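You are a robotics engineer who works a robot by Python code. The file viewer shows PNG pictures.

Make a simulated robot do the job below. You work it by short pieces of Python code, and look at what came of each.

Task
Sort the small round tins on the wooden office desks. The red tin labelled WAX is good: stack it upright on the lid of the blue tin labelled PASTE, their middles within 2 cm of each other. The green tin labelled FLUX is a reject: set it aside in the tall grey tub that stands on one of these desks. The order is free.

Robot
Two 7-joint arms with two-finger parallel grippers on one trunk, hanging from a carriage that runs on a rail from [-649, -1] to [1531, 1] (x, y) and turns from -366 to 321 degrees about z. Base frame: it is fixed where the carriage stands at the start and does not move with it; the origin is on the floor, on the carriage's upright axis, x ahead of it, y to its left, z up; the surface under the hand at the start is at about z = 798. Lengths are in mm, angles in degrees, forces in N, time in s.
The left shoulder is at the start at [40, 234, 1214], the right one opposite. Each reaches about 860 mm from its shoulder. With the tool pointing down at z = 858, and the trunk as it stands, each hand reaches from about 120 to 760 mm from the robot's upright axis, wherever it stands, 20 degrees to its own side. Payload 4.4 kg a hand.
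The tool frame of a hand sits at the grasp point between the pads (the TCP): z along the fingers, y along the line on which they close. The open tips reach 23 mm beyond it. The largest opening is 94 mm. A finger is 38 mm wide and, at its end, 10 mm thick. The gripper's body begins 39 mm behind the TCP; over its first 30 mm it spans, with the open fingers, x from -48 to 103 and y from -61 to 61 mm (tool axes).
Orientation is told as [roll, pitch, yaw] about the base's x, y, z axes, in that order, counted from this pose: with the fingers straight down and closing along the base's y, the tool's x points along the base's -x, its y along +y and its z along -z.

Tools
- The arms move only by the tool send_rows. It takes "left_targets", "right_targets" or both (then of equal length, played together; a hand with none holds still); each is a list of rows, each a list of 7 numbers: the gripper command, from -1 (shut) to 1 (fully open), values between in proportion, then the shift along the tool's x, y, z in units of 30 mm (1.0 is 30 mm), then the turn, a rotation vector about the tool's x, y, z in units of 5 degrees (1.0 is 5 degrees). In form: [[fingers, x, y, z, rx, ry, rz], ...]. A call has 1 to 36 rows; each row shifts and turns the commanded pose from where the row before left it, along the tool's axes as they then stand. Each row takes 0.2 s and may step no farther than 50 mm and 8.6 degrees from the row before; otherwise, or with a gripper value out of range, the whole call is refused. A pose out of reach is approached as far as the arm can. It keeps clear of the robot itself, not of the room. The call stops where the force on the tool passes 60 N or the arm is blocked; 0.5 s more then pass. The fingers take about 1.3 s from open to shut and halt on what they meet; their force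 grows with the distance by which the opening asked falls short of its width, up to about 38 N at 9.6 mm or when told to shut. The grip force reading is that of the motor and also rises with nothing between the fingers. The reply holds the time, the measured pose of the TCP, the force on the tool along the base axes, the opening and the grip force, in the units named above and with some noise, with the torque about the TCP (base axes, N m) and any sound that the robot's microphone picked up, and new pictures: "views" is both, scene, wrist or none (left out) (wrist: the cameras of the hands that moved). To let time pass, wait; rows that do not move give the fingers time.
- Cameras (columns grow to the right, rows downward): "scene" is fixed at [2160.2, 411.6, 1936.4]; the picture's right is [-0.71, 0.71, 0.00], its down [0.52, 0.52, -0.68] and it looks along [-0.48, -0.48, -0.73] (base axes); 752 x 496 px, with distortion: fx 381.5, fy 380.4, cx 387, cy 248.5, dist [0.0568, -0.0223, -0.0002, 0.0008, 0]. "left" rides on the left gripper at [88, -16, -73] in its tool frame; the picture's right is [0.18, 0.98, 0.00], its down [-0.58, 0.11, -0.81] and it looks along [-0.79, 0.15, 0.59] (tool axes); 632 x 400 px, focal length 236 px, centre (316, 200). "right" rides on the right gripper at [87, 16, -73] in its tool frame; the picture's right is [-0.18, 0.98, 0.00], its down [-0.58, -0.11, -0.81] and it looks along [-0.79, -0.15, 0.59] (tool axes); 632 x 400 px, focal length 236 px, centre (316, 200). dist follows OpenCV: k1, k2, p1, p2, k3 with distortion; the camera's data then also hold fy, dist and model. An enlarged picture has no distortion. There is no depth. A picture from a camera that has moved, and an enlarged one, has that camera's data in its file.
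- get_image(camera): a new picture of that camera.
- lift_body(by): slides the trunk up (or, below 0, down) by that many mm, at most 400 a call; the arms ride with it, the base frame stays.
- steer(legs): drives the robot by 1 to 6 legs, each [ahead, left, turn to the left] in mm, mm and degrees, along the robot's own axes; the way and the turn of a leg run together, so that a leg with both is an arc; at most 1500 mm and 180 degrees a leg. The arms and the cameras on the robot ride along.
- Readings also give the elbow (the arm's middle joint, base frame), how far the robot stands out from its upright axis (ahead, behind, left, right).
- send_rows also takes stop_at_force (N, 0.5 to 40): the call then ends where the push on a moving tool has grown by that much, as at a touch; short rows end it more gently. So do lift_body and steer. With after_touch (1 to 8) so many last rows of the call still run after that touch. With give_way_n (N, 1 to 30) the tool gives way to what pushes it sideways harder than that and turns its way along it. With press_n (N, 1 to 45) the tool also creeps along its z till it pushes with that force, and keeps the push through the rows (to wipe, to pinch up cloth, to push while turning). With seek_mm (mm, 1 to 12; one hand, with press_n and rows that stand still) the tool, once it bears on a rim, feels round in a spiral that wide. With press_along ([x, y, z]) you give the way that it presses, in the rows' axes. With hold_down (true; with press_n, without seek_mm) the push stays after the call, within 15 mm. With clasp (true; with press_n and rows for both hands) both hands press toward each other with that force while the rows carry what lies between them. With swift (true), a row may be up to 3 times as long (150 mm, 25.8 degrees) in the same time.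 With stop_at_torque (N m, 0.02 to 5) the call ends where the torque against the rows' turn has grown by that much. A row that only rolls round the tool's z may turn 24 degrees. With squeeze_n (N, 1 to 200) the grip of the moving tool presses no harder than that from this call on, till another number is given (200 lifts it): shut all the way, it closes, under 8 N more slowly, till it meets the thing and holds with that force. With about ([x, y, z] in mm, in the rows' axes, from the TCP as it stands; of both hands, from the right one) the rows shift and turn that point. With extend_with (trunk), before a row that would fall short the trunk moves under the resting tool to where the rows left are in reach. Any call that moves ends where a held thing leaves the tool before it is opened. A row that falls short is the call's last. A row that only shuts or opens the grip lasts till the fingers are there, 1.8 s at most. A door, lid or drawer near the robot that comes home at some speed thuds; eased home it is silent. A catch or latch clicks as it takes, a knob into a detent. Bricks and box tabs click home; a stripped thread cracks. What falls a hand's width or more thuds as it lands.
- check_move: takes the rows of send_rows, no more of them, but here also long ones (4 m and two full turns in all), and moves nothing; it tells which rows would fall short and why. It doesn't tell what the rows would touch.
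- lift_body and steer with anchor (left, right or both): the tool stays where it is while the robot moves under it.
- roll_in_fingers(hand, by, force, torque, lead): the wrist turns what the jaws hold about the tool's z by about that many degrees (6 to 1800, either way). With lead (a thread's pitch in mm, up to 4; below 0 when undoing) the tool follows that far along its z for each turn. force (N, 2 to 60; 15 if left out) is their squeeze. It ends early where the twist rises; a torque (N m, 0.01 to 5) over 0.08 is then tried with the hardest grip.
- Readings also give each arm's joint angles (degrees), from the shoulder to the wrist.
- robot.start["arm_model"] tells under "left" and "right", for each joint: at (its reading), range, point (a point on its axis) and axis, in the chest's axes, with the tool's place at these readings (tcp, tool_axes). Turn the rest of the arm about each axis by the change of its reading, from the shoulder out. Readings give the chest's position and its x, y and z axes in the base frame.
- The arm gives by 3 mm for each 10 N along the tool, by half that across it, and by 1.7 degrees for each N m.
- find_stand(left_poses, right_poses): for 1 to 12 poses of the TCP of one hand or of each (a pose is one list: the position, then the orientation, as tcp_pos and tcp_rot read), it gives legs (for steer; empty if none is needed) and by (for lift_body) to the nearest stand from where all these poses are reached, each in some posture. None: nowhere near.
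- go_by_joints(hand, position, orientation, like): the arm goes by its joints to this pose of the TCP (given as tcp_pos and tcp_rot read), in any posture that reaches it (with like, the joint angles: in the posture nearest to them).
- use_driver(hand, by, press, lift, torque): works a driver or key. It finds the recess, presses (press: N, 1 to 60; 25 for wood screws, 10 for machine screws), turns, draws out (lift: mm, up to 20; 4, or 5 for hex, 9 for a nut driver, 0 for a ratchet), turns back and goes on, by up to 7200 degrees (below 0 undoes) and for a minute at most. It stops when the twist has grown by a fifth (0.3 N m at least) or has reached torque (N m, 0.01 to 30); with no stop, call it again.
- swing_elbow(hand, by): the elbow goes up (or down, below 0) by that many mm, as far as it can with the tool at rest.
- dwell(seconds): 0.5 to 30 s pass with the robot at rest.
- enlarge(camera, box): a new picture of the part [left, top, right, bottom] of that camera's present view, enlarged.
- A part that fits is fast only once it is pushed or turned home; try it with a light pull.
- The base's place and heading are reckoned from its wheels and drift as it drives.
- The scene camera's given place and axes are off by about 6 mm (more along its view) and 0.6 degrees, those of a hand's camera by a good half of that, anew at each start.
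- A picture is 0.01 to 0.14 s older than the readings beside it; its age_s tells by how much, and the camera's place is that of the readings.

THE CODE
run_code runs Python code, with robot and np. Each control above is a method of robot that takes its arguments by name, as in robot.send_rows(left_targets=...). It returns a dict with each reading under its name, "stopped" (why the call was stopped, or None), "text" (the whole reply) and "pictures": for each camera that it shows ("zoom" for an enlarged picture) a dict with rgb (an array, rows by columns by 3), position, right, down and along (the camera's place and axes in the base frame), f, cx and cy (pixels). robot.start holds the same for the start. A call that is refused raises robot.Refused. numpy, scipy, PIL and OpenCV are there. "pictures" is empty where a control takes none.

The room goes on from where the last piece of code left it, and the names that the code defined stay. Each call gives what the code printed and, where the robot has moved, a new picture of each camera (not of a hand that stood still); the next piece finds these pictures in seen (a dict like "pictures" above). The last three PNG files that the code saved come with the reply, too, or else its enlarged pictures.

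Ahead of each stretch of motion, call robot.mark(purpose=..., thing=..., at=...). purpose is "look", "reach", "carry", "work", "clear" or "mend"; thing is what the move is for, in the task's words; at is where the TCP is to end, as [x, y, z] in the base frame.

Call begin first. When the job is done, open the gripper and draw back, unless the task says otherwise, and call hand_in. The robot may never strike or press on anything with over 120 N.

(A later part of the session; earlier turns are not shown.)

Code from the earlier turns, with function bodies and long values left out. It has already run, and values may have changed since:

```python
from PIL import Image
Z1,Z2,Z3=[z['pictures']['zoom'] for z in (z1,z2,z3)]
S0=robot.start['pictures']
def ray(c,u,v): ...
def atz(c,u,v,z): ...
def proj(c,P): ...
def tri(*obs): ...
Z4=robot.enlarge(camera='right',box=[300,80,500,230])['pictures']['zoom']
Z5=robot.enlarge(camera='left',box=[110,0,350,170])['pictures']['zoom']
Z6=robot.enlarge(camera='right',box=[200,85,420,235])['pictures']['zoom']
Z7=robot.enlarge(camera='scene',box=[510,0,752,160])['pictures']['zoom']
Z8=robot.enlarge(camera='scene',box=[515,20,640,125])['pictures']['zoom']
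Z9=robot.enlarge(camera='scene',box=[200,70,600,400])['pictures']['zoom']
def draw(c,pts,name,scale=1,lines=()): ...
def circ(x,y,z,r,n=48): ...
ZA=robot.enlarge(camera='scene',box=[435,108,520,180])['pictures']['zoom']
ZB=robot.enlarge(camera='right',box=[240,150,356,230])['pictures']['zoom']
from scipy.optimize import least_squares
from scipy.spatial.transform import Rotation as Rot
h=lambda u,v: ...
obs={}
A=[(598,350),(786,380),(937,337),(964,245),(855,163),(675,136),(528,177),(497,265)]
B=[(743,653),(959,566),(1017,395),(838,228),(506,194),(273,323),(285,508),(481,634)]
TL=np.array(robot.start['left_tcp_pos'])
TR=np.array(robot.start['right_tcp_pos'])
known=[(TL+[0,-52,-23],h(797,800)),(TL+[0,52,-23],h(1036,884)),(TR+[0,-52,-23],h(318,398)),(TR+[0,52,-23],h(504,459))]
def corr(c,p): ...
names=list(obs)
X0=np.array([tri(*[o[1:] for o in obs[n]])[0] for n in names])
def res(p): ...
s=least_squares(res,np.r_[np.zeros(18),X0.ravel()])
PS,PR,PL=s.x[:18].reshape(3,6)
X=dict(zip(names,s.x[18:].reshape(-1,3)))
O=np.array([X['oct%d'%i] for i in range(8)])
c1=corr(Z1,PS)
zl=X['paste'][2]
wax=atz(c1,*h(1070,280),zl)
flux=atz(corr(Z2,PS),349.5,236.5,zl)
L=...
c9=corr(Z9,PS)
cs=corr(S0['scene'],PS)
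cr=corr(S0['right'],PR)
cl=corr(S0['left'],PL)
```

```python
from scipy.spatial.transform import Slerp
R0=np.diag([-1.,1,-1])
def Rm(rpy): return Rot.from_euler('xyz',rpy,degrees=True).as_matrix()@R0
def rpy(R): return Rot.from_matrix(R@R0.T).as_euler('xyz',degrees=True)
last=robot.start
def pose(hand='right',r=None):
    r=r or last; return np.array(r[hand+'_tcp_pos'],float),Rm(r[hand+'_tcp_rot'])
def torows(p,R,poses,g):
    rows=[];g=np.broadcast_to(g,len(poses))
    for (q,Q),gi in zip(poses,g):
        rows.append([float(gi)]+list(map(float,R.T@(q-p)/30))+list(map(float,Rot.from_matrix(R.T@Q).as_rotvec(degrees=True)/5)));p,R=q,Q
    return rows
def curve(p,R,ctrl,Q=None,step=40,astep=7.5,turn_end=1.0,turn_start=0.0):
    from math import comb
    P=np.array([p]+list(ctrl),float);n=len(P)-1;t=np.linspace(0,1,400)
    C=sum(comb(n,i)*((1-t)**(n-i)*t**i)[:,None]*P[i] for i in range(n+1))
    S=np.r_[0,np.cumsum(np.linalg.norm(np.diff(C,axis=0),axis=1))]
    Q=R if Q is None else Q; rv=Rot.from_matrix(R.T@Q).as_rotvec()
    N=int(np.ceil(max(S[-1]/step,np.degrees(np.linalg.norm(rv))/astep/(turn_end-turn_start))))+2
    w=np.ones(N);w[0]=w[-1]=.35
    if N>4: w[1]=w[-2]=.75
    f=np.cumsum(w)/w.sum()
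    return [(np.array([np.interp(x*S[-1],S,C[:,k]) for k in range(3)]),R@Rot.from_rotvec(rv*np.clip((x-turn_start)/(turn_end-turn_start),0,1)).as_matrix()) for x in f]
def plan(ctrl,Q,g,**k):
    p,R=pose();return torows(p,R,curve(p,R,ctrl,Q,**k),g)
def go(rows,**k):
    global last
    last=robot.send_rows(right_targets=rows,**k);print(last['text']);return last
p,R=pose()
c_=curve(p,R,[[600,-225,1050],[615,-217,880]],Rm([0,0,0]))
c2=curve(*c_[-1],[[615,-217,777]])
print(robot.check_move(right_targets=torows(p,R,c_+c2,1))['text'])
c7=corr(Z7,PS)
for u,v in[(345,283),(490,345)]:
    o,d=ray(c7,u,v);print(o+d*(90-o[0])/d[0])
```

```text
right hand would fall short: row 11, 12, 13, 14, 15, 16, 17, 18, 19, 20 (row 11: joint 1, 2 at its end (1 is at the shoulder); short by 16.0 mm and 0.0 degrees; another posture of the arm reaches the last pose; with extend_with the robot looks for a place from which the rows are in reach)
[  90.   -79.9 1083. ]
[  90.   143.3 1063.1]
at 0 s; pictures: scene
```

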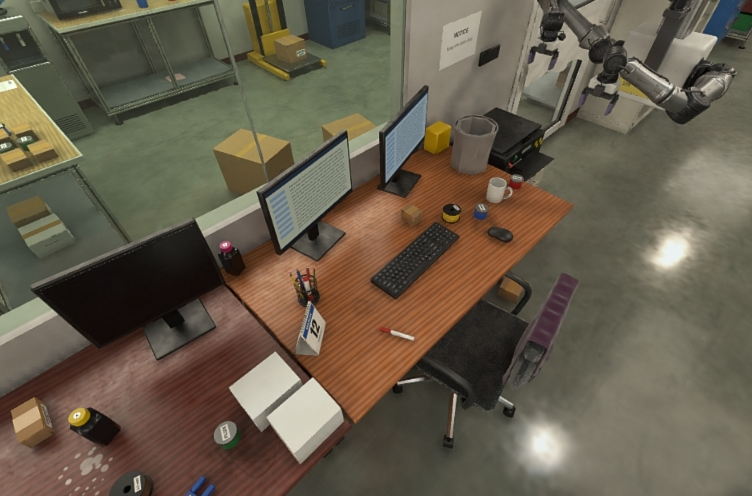

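```python
AM=robot.start['arm_model']
def fk(q,hand='right'):
    m=AM[hand];R=np.eye(3);t=np.zeros(3);pts=[];axs=[]
    for i in range(7):
        a=np.array(m['axis'][i]);a=a/np.linalg.norm(a);p=np.array(m['point'][i]);pts.append(R@p+t);axs.append(R@a)
        Ri=Rot.from_rotvec(a*np.radians(q[i]-m['at'][i])).as_matrix()
        t=R@(p-Ri@p)+t;R=R@Ri
    return R@np.array(m['tcp'])+t,R@np.array(m['tool_axes']).T,np.array(pts),np.array(axs)
def Rz(a): return Rot.from_euler('z',a,degrees=True).as_matrix()
def ik(P,Q,st,q0,hand='right',w=.02):
    c=np.array([st[0],0,st[2]]);H=Rz(st[1]);Pl=H.T@(np.array(P)-c);Ql=H.T@Q;rg=np.array(AM[hand]['range'])
    def r(q):
        p,R,_,_=fk(q,hand);return np.r_[p-Pl,3*Rot.from_matrix(R.T@Ql).as_rotvec(degrees=True),w*(q-q0)]
    s=least_squares(r,np.clip(q0,rg[:,0]+1,rg[:,1]-1),bounds=(rg[:,0],rg[:,1]))
    return s.x,round(float(np.linalg.norm(s.fun[:6])),1),H@fk(s.x,hand)[2][3]+c
q0=np.array(robot.start['right_joint angles'])
for st in [(0,20,1215),(0,30,1215),(0,40,1215),(100,30,1215)]:
    print(st,ik([615,-217,777],Rm([0,0,st[1]]),st,q0))
    st2=(1525,st[1],1215);print('  green',ik([2220,-163,790],Rm([0,0,st[1]]),st2,q0))
print('other branch',ik([615,-217,777],Rm([0,0,0]),(0,0,1215),np.array([70,25,80,50,90,-70,0.])),ik([615,-217,777],Rm([0,0,0]),(0,0,1215),np.array([70,25,-80,50,90,-70,0.])))
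for hd in (25,30,35,40):
    H=Rz(-hd);p,R=pose()
    c_=curve(p,R,[H@[615,-217,880]],Rm([0,0,0]));c2=curve(*c_[-1],[H@[615,-217,777]]);c3=curve(*c2[-1],[H@[695,-163,950]]);c4=curve(*c3[-1],[H@[695,-163,790]])
    print(hd,robot.check_move(right_targets=torows(p,R,c_+c2+c3+c4,1))['text'])
```

```text
(0, 20, 1215) (array([ 31.8,  49.3, -44.7,  82.4,  57. , -81.3,  21. ]), 0.0, array([ 356.9, -406.6, 1005.2]))
  green (array([ 46.9,  37.5, -51. ,  60.8,  57. , -81.6,  14.1]), 0.0, array([1940.7, -320.5, 1016.4]))
(0, 30, 1215) (array([ 16.7,  62.2, -36.1,  90. ,  62.4, -74.6,  16.6]), 0.0, array([ 381.8, -423. , 1039.6]))
  green (array([ 35.2,  51.5, -43.3,  72. ,  61. , -79.9,   9.5]), 0.0, array([1957.5, -344.2, 1024.1]))
(0, 40, 1215) (array([ -6.2,  76.7, -26.8,  95.6,  71.2, -59.5,  13.2]), 0.0, array([ 426.6, -419.7, 1113.1]))
  green (array([ 18. ,  65.1, -33.9,  80. ,  68.2, -73.1,   4.5]), 0.0, array([1979.8, -358.1, 1057.8]))
(100, 30, 1215) (array([ -0. ,  68.9, -31.4, 109.4,  57.9, -70.1,  31.1]), 0.0, array([ 446.8, -467.3, 1065.3]))
  green (array([ 35.2,  51.5, -43.3,  72. ,  61. , -79.9,   9.5]), 0.0, array([1957.5, -344.2, 1024.1]))
other branch (array([ 37.2,   4.5, -12. ,  60. ,  10.9, -96. ,   8.1]), 0.0, array([ 290.6, -257.4,  935.8])) (array([ 63.8,  26.2, -88.8,  59.9,  74.2, -69.5,  36.4]), 0.0, array([ 354.1, -371.8, 1061.2]))
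25 right hand would fall short: row 15, 16, 17, 28, 29, 30 (row 15: joint 1 at its end (1 is at the shoulder); short by 33.0 mm and 0.0 degrees; another posture of the arm reaches the last pose; with extend_with the robot looks for a place from which the rows are in reach)
30 right hand would fall short: row 14, 15, 16, 28, 29 (row 14: joint 1 at its end (1 is at the shoulder); short by 16.0 mm and 0.0 degrees; another posture of the arm reaches the last pose; with extend_with the robot looks for a place from which the rows are in reach)
35 every row is in reach
40 every row is in reach
at 0 s; pictures: scene
```

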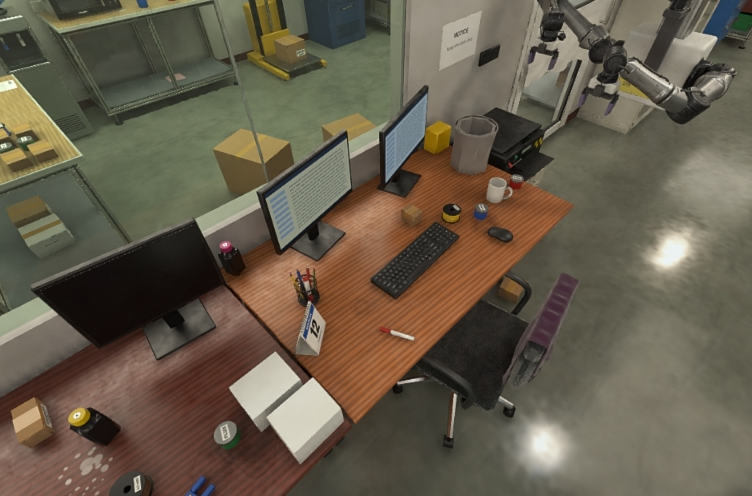

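```python
robot.mark(purpose='reach',thing='red tin labelled WAX',at=[615,-217,777])
last=robot.steer(legs=[[0,0,38]]);print(last['text'])
p,R=pose()
rows=plan([[615,-217,1020],[615,-217,870]],Rm([0,0,30]),1)
chk=robot.check_move(right_targets=rows)['text'];print(chk)
if 'every row' in chk: go(rows)
```

```text
t: 2.3
left_tcp_pos: [461.3, 319.3, 1212.2]
left_tcp_rot: [0.1, 0.1, 37.3]
left_ft_force: [0.1, -0.1, 0.9]
left_ft_torque: [-0.03, 0.0, -0.01]
left_grip_width: 93.9
left_gripper_force: 0.0
left_joint angles: [91.7, 4.4, -64.2, 72.2, 83.4, -115.2, 66.8]
left_elbow: [186.5, 437.4, 1239.6]
right_tcp_pos: [490.0, -126.2, 1205.2]
right_tcp_rot: [-0.1, 0.0, 37.4]
right_ft_force: [0.7, 0.0, 1.1]
right_ft_torque: [-0.02, -0.02, 0.01]
right_grip_width: 94.2
right_gripper_force: 0.1
right_joint angles: [11.7, 116.3, 2.4, 130.4, 119.2, -84.4, 36.8]
right_elbow: [376.1, -433.5, 1381.8]
trunk travel left (down, up): [-351.0, 419.0]
robot x, y, heading: [-0.4, -1.2, 37.2]
stands out: [611.0, 94.0, 314.0, 654.0]
chest position: [0.5, -0.8, 1215.2]
chest axes: [[0.7954, 0.6061, -0.0001], [-0.6061, 0.7954, -0.0003], [-0.0001, 0.0003, 1.0]]
every row is in reach
t: 5.0
left_tcp_pos: [461.6, 319.9, 1212.6]
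left_tcp_rot: [0.1, 0.1, 37.3]
left_ft_force: [0.1, 0.3, 0.2]
left_ft_torque: [-0.01, -0.02, 0.01]
left_grip_width: 93.9
left_gripper_force: 0.1
left_joint angles: [91.7, 4.4, -64.2, 72.2, 83.3, -115.2, 66.8]
left_elbow: [186.5, 437.4, 1239.6]
right_tcp_pos: [613.3, -217.3, 868.0]
right_tcp_rot: [-0.1, 0.2, 30.0]
right_ft_force: [-0.7, -0.4, 0.6]
right_ft_torque: [0.0, 0.03, 0.0]
right_grip_width: 94.2
right_gripper_force: 0.1
right_joint angles: [6.3, 86.1, -33.5, 104.2, 78.6, -65.0, 25.6]
right_elbow: [426.6, -439.3, 1174.9]
right joints allow a turn about the tool's z of: [140.0, -190.0]
trunk travel left (down, up): [-351.0, 419.0]
robot x, y, heading: [-0.4, -1.3, 37.2]
stands out: [611.0, 94.0, 314.0, 671.0]
chest position: [0.4, -0.6, 1215.2]
chest axes: [[0.7951, 0.6065, 0.0], [-0.6065, 0.7951, 0.0], [0.0, 0.0, 1.0]]
at 5 s; pictures: scene, right, left
```

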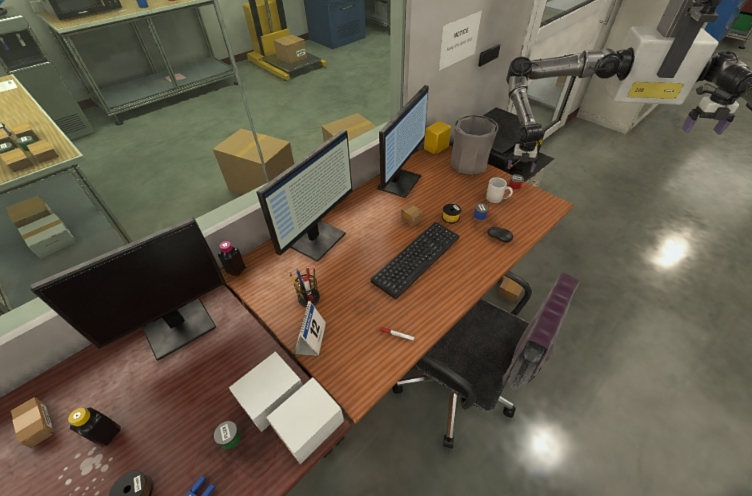

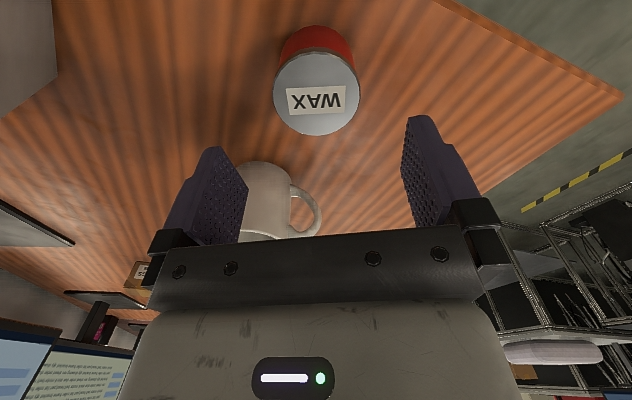

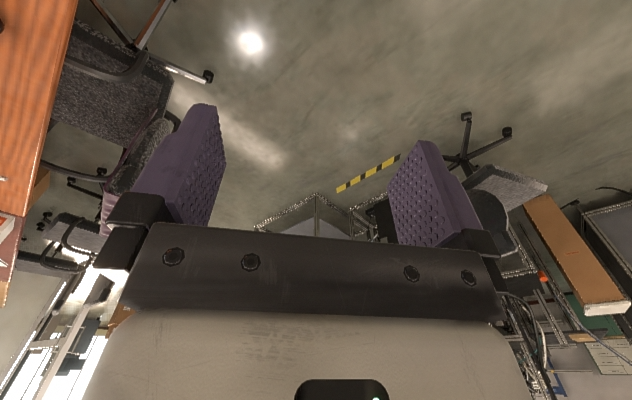

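```python
Rs=Rm(robot.start['right_tcp_rot']);PRt=np.r_[Rs.T@PR[:3],Rs.T@PR[3:]]
def hc(c):
    R=pose()[1];return corr(c,np.r_[R@PRt[:3],R@PRt[3:]])
E=hc(robot.enlarge(camera='right',box=[210,10,430,150])['pictures']['zoom'])
draw(E,[wax],'a.png',2,[circ(*wax,30.5),circ(wax[0],wax[1],743,29.5)])
print(tri((hc(seen['right']),316,96),(c1,*h(1070,280))))
G1=corr(robot.enlarge(camera='scene',box=[480,100,580,195])['pictures']['zoom'],PS);G1p=pose();G1q=last['right_joint angles']
draw(G1,[],'b.png',2)
```

```text
(array([ 611.9, -217.7,  788.3]), [0.6, 0.6])
at 5 s; pictures: a.png, b.png
```

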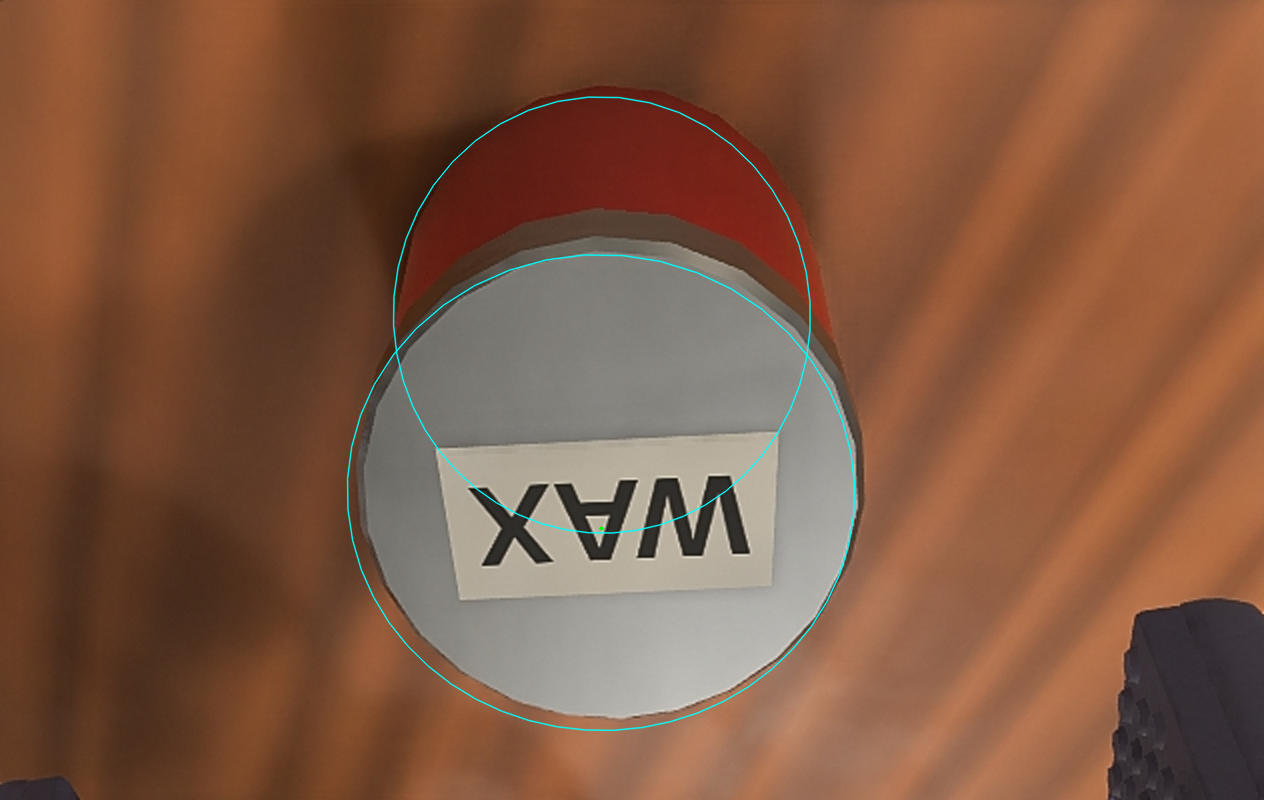

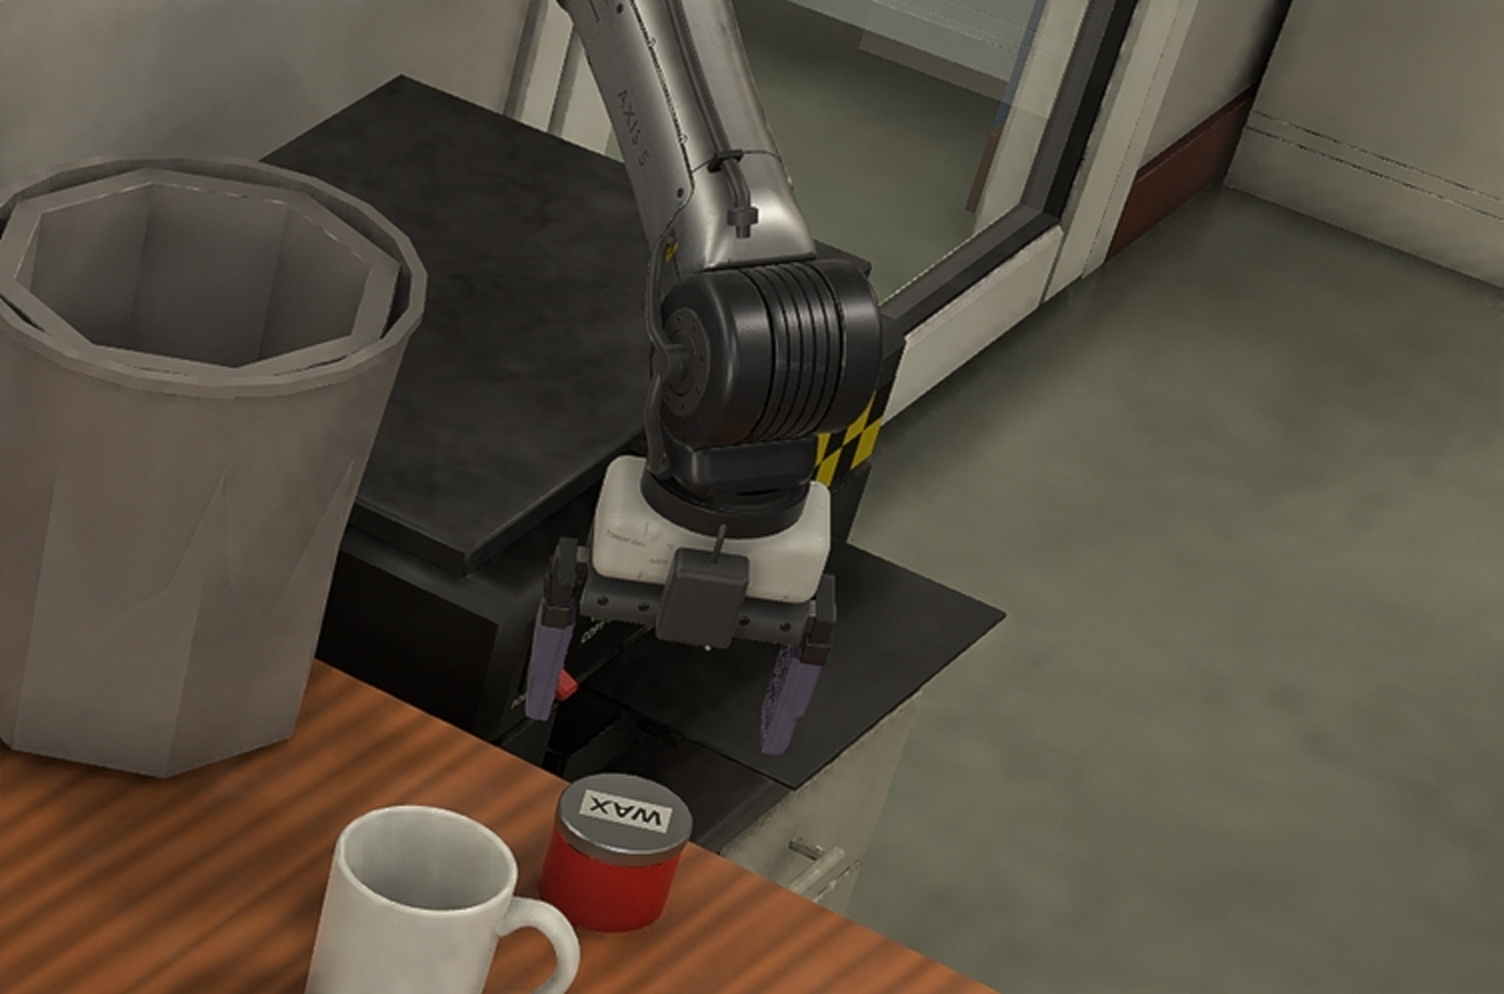

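```python
robot.mark(purpose='reach',thing='red tin labelled WAX',at=[612.3,-217.5,775])
rows=plan([[612.3,-217.5,775]],Rm([0,0,30]),1)
rows[-1][0]=0.8
rows+=[[-1,0,0,0,0,0,0]]
chk=robot.check_move(right_targets=rows)['text'];print(chk)
if 'every row' in chk: go(rows,squeeze_n=22)
```

```text
every row is in reach
t: 6.8
left_tcp_pos: [461.8, 319.6, 1212.5]
left_tcp_rot: [0.1, 0.1, 37.3]
left_ft_force: [-0.6, -1.0, 0.9]
left_ft_torque: [-0.01, -0.01, -0.01]
left_grip_width: 93.9
left_gripper_force: 0.0
left_joint angles: [91.7, 4.4, -64.2, 72.2, 83.3, -115.2, 66.8]
left_elbow: [186.5, 437.4, 1239.6]
right_tcp_pos: [614.6, -209.9, 807.5]
right_tcp_rot: [5.3, -0.5, 30.7]
right_ft_force: [-1.1, -1.3, 6.1]
right_ft_torque: [0.2, 0.17, 0.07]
right_grip_width: 94.2
right_gripper_force: 0.1
right_joint angles: [5.0, 78.3, -34.2, 96.5, 78.8, -60.9, 18.6]
right_elbow: [419.9, -431.7, 1125.0]
right joints allow a turn about the tool's z of: [150.0, -190.0]
trunk travel left (down, up): [-353.0, 417.0]
robot x, y, heading: [-0.3, -1.3, 37.2]
stands out: [611.0, 94.0, 314.0, 665.0]
chest position: [0.6, -0.8, 1215.0]
chest axes: [[0.7951, 0.6065, 0.0], [-0.6065, 0.7951, -0.0002], [-0.0001, 0.0002, 1.0]]
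stops so far: 1, the hardest at 66 N
stopped in row 6 (right hand): the force on the tool passed its limit at 66 N (the readings are from after the stop); the commanded pose is now the measured one
at 7 s; hardest force stop 66 N; pictures: scene, right
```

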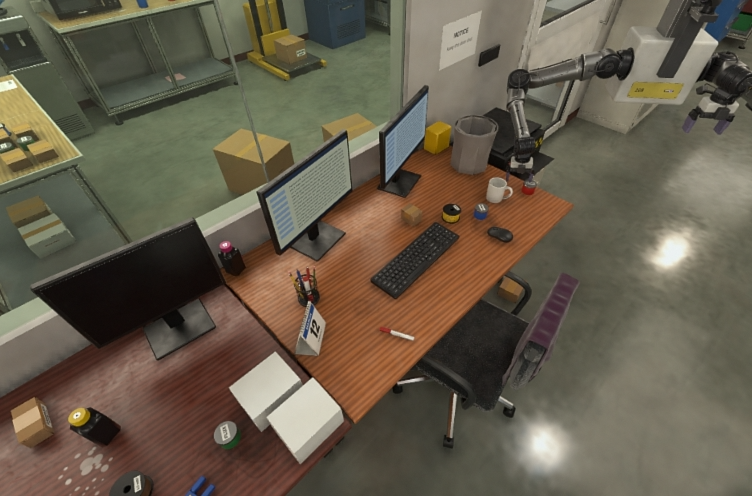

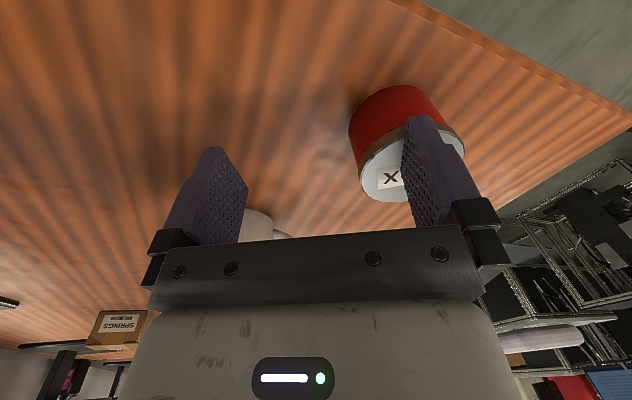

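```python
N1=corr(robot.enlarge(camera='scene',box=[420,150,550,250])['pictures']['zoom'],PS)
draw(N1,[],'a.png',2,[circ(*wax,30.5),circ(*X['paste'],30.5),circ(*X['mug'],40)])
E=hc(robot.enlarge(camera='right',box=[300,70,520,210])['pictures']['zoom'])
draw(E,[],'b.png',2)
sc=robot.get_image(camera='scene')['pictures']['scene']
d=np.abs(sc['rgb'].astype(int)-S0['scene']['rgb'].astype(int)).sum(2)
Image.fromarray(np.clip(d*2,0,255).astype(np.uint8)).save('c.png')
```

```text
at 7 s; pictures: a.png, b.png, c.png
```

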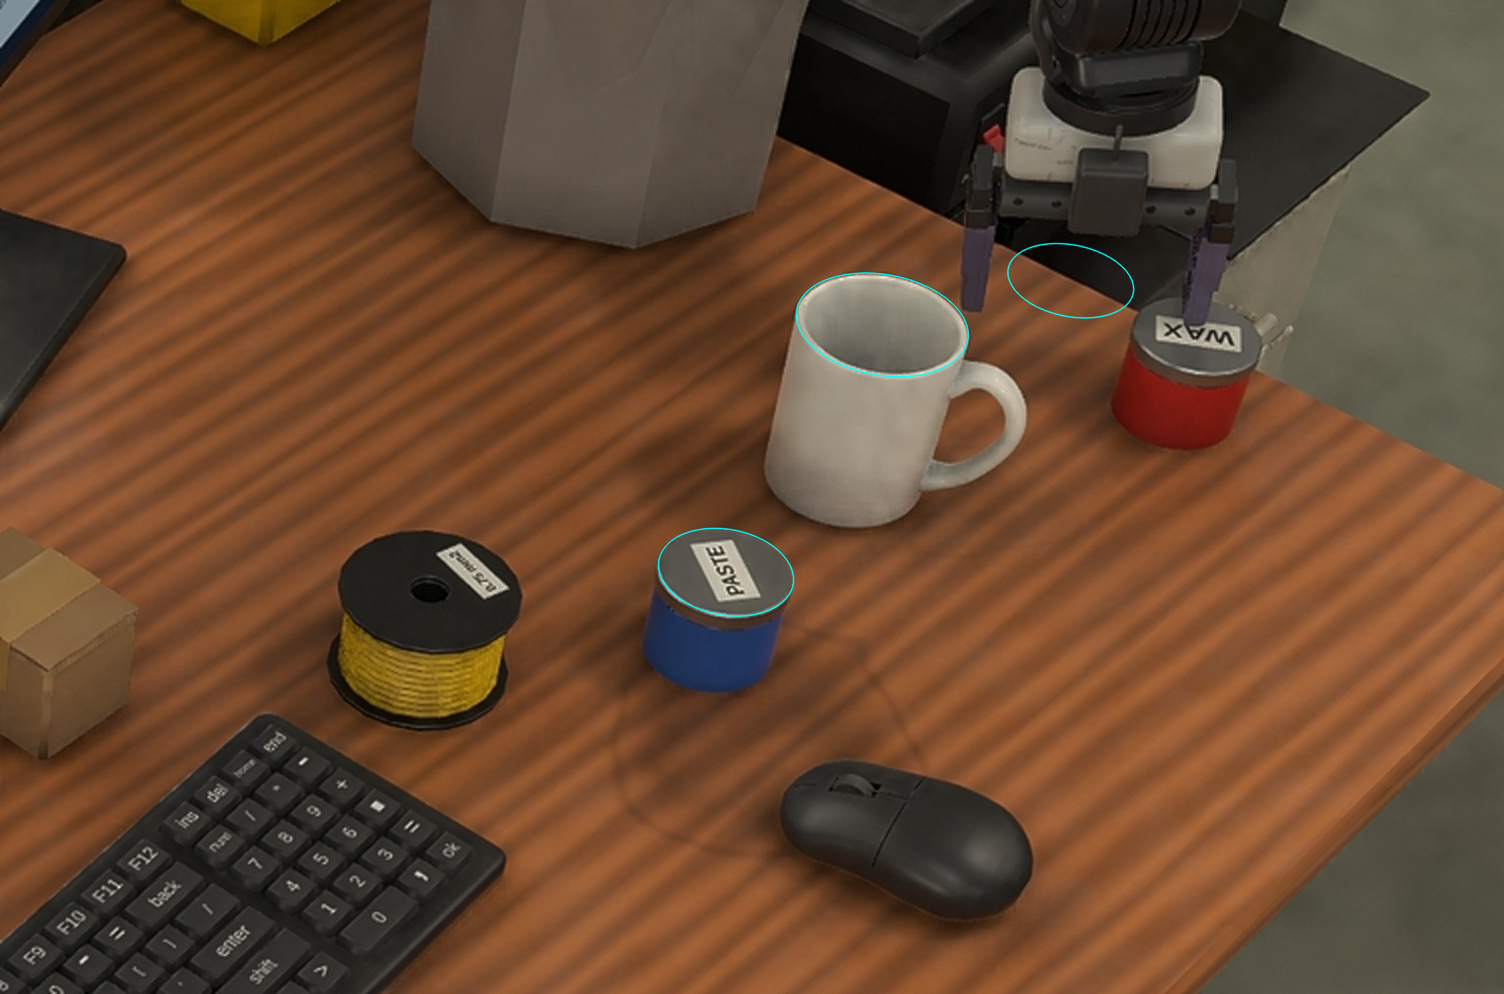

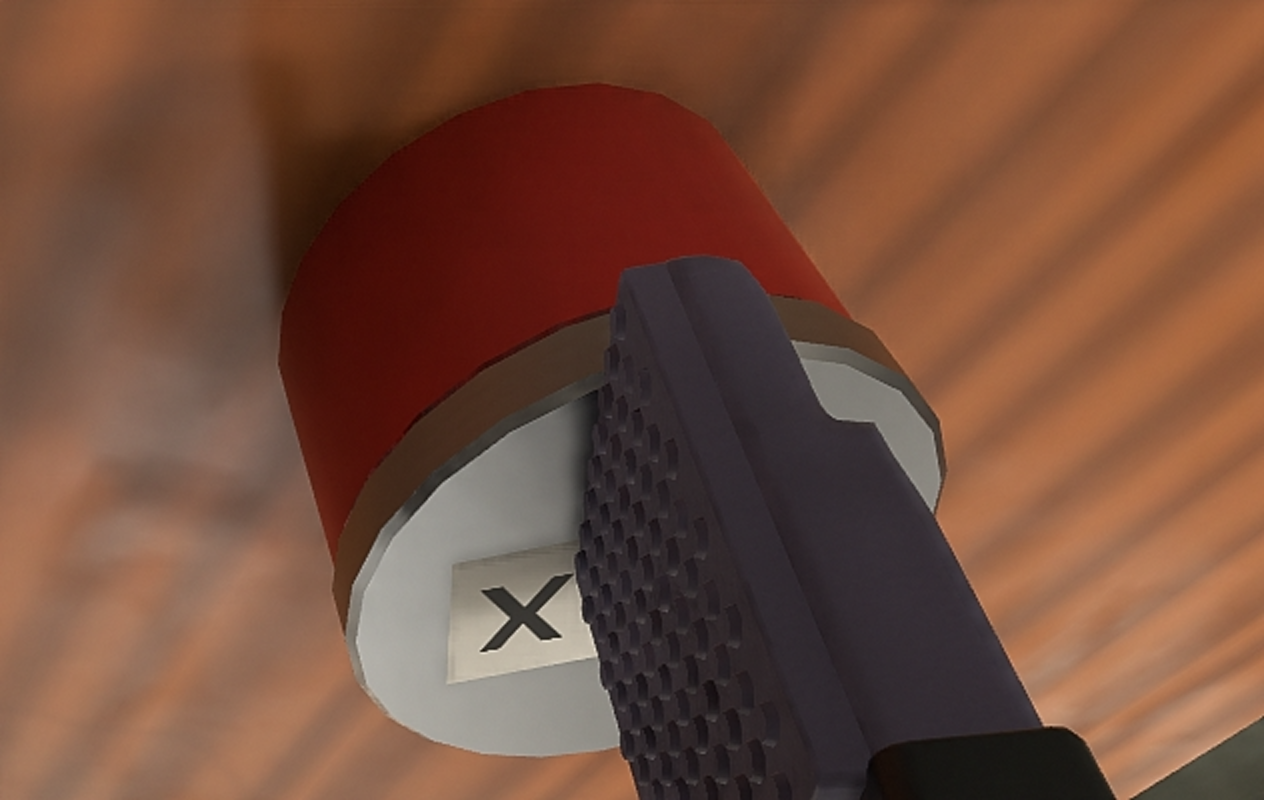

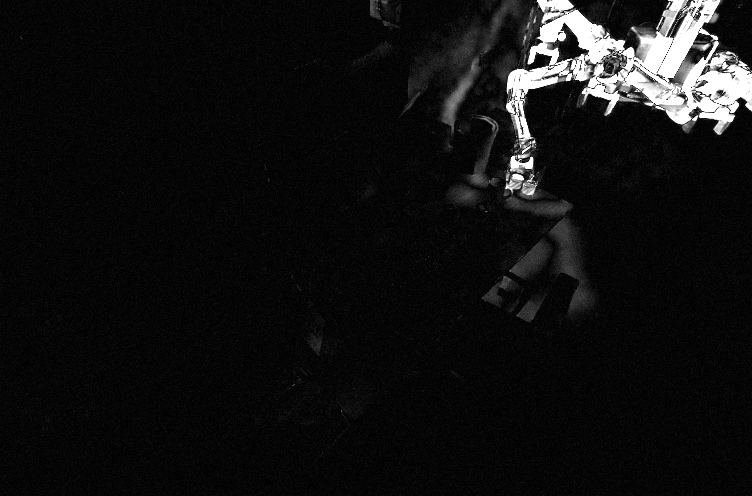

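```python
wax2=atz(N1,*h(1198,334),788.3);print(wax2,tri((N1,*h(1175,331)),(E,*h(525,614))))
robot.mark(purpose='mend',thing='red tin labelled WAX',at=[float(wax2[0]),float(wax2[1]),830])
p,R=pose()
rows=plan([p+[0,0,35],[wax2[0],wax2[1],845],[wax2[0],wax2[1],830]],Rm([0,0,30]),1,step=22)
chk=robot.check_move(right_targets=rows)['text'];print(chk)
if 'every row' in chk:
    go(rows)
    E=hc(robot.enlarge(camera='right',box=[210,40,430,180])['pictures']['zoom'])
    draw(E,[wax2],'a.png',2,[circ(*wax2,30.5),circ(wax2[0],wax2[1],741,29.5)])
    print(robot.check_move(right_targets=plan([[wax2[0],wax2[1],777]],Rm([0,0,30]),1))['text'])
```

```text
[ 606.  -150.2  788.3] (array([ 614.2, -158.5,  790.1]), [0.1, 0.1])
every row is in reach
t: 8.5
left_tcp_pos: [461.7, 319.7, 1212.4]
left_tcp_rot: [0.1, 0.1, 37.3]
left_ft_force: [-1.4, 0.4, 0.9]
left_ft_torque: [0.0, 0.0, 0.01]
left_grip_width: 93.9
left_gripper_force: 0.1
left_joint angles: [91.7, 4.4, -64.2, 72.2, 83.3, -115.2, 66.8]
left_elbow: [186.5, 437.4, 1239.6]
right_tcp_pos: [606.9, -149.9, 831.2]
right_tcp_rot: [-0.8, 0.4, 29.9]
right_ft_force: [0.6, -0.2, 0.0]
right_ft_torque: [0.01, -0.04, -0.01]
right_grip_width: 94.2
right_gripper_force: 0.0
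right_joint angles: [13.5, 71.7, -35.1, 103.1, 66.6, -75.5, 31.5]
right_elbow: [429.8, -406.3, 1091.1]
right joints allow a turn about the tool's z of: [180.0, -200.0]
trunk travel left (down, up): [-353.0, 417.0]
robot x, y, heading: [-0.4, -1.3, 37.2]
stands out: [611.0, 94.0, 314.0, 660.0]
chest position: [0.5, -0.7, 1215.2]
chest axes: [[0.7951, 0.6064, -0.0001], [-0.6064, 0.7951, -0.0001], [0.0, 0.0001, 1.0]]
stops so far: 1, the hardest at 66 N
every row is in reach
at 8 s; pictures: scene, right, a.png
```

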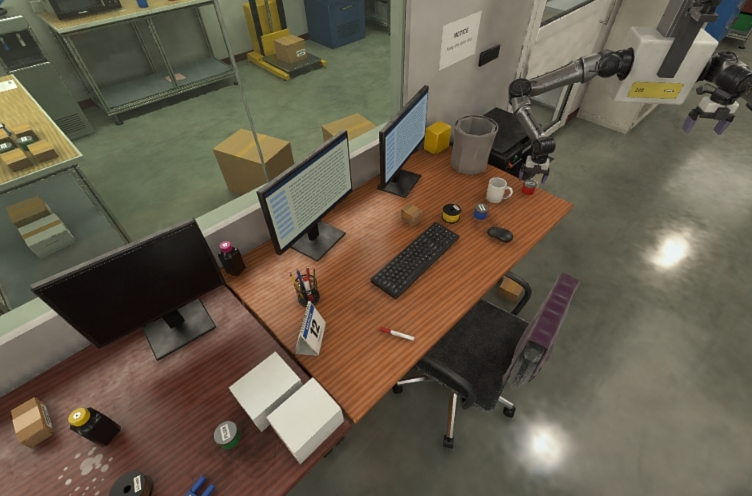

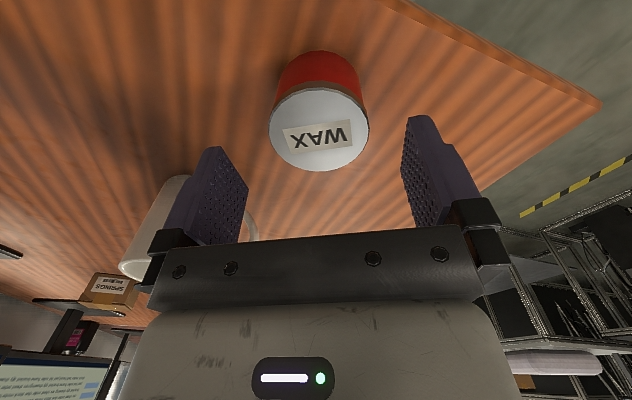

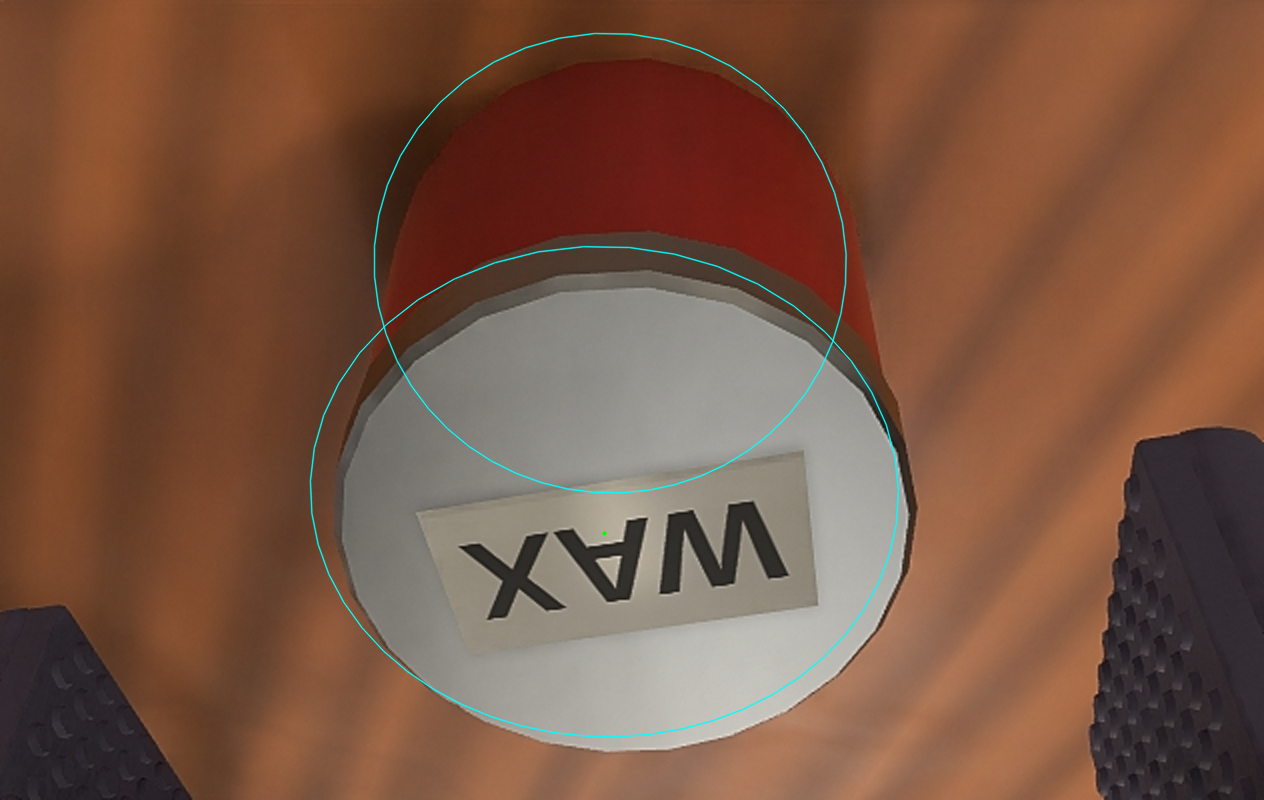

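```python
w3=atz(E,*h(628,558),789);print(w3)
robot.mark(purpose='reach',thing='red tin labelled WAX',at=[float(w3[0]),float(w3[1]),777])
rows=plan([[w3[0],w3[1],777]],Rm([0,0,30]),1)
go(rows,stop_at_force=10)
if not last['stopped']: go([[-1,0,0,0,0,0,0]],squeeze_n=22)
```

```text
[ 607.6 -146.9  789. ]
t: 11.2
left_tcp_pos: [461.7, 319.8, 1212.3]
left_tcp_rot: [0.1, 0.1, 37.3]
left_ft_force: [-0.3, -0.3, 0.0]
left_ft_torque: [0.0, 0.03, -0.01]
left_grip_width: 93.9
left_gripper_force: 0.1
left_joint angles: [91.7, 4.4, -64.2, 72.3, 83.3, -115.2, 66.8]
left_elbow: [186.5, 437.4, 1239.6]
right_tcp_pos: [607.1, -145.8, 775.9]
right_tcp_rot: [0.0, -0.1, 29.8]
right_ft_force: [-0.4, 0.3, -0.5]
right_ft_torque: [0.01, -0.02, 0.01]
right_grip_width: 94.2
right_gripper_force: 0.0
right_joint angles: [12.5, 66.5, -37.2, 96.7, 62.8, -71.3, 29.0]
right_elbow: [426.2, -392.5, 1055.7]
right joints allow a turn about the tool's z of: [260.0, -200.0]
trunk travel left (down, up): [-353.0, 417.0]
robot x, y, heading: [-0.4, -1.3, 37.2]
stands out: [611.0, 94.0, 314.0, 647.0]
chest position: [0.4, -0.6, 1215.2]
chest axes: [[0.7951, 0.6065, 0.0], [-0.6065, 0.7951, 0.0], [0.0, 0.0, 1.0]]
stops so far: 1, the hardest at 66 N
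t: 13.4
left_tcp_pos: [461.7, 319.9, 1212.3]
left_tcp_rot: [0.1, 0.0, 37.3]
left_ft_force: [-0.3, 0.7, 0.2]
left_mean force: [0.02, 0.01, 0.07]
left_ft_torque: [0.02, -0.03, 0.01]
left_grip_width: 93.9
left_gripper_force: 0.1
left_joint angles: [91.7, 4.4, -64.2, 72.3, 83.3, -115.2, 66.8]
left_elbow: [186.5, 437.4, 1239.6]
right_tcp_pos: [607.1, -145.7, 775.4]
right_tcp_rot: [0.0, -0.1, 29.9]
right_ft_force: [-0.4, 0.0, -0.7]
right_mean force: [-0.16, -0.01, 0.16]
right_ft_torque: [0.01, 0.0, 0.01]
right_grip_width: 61.4
right_gripper_force: 22.7
right_joint angles: [12.4, 66.4, -37.2, 96.7, 62.8, -71.3, 29.0]
right_elbow: [425.8, -391.0, 1053.3]
right joints allow a turn about the tool's z of: [260.0, -200.0]
trunk travel left (down, up): [-353.0, 417.0]
robot x, y, heading: [-0.4, -1.3, 37.2]
stands out: [611.0, 94.0, 314.0, 646.0]
chest position: [0.4, -0.6, 1215.2]
chest axes: [[0.7951, 0.6065, 0.0], [-0.6065, 0.7951, 0.0], [0.0, 0.0, 1.0]]
stops so far: 1, the hardest at 66 N
at 13 s; pictures: scene, right
```

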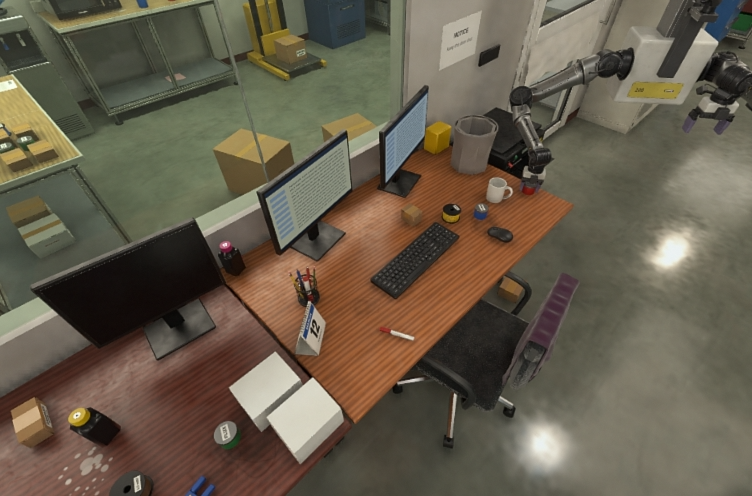

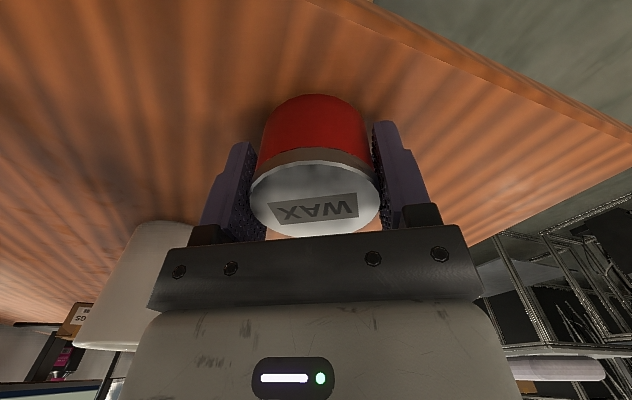

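```python
def brief(r):
    print({k:r[k] for k in('t','right_tcp_pos','right_tcp_rot','right_ft_force','right_grip_width','right_gripper_force','right_joint angles','right_elbow','robot x, y, heading','chest position','stopped')})
    for l in r['text'].split('\n'):
        if not l.startswith(('left_','right_','t:','chest','stands','robot x','trunk','right joints')) or 'right_mean' in l: print('  ',l)
def go(rows,**k):
    global last
    last=robot.send_rows(right_targets=rows,**k);brief(last);return last
def drive(d,**k):
    global last
    a=np.radians(last['robot x, y, heading'][2]);last=robot.steer(legs=[[float(d*np.cos(a)),float(-d*np.sin(a)),0]],**k);brief(last)
robot.mark(purpose='carry',thing='red tin labelled WAX',at=[916,-211,823])
p,R=pose()
go(plan([p+[0,0,90],[607,-211,915]],Rm([0,0,30]),-1))
if not last['stopped'] and last['right_elbow'][2]>1120 and last['right_grip_width']>55:
    drive(916-last['right_tcp_pos'][0])
    N1=corr(robot.enlarge(camera='scene',box=[420,150,550,250])['pictures']['zoom'],PS)
    p,R=pose()
    draw(N1,[],'a.png',2,[circ(*X['paste'],30.5),circ(p[0],p[1],p[2]-34,29.5)])
```

```text
{'t': 15.3, 'right_tcp_pos': [606.8, -212.5, 914.8], 'right_tcp_rot': [0.0, 0.0, 29.9], 'right_ft_force': [0.3, 0.6, -2.0], 'right_grip_width': 61.4, 'right_gripper_force': 21.7, 'right_joint angles': [6.9, 92.4, -32.2, 109.6, 83.3, -65.4, 27.7], 'right_elbow': [424.1, -443.1, 1215.9], 'robot x, y, heading': [-0.4, -1.3, 37.2], 'chest position': [0.4, -0.5, 1215.2], 'stopped': None}
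   stops so far: 1, the hardest at 66 N
{'t': 17.8, 'right_tcp_pos': [918.7, -213.9, 915.4], 'right_tcp_rot': [0.0, -0.1, 29.8], 'right_ft_force': [-0.1, -0.4, -0.9], 'right_grip_width': 61.4, 'right_gripper_force': 22.6, 'right_joint angles': [6.8, 92.5, -32.2, 109.6, 83.3, -65.3, 27.7], 'right_elbow': [737.1, -445.3, 1215.9], 'robot x, y, heading': [311.4, 1.6, 37.4], 'chest position': [312.9, -0.1, 1213.7], 'stopped': None}
   stops so far: 1, the hardest at 66 N
at 18 s; pictures: scene, right, left, a.png
```

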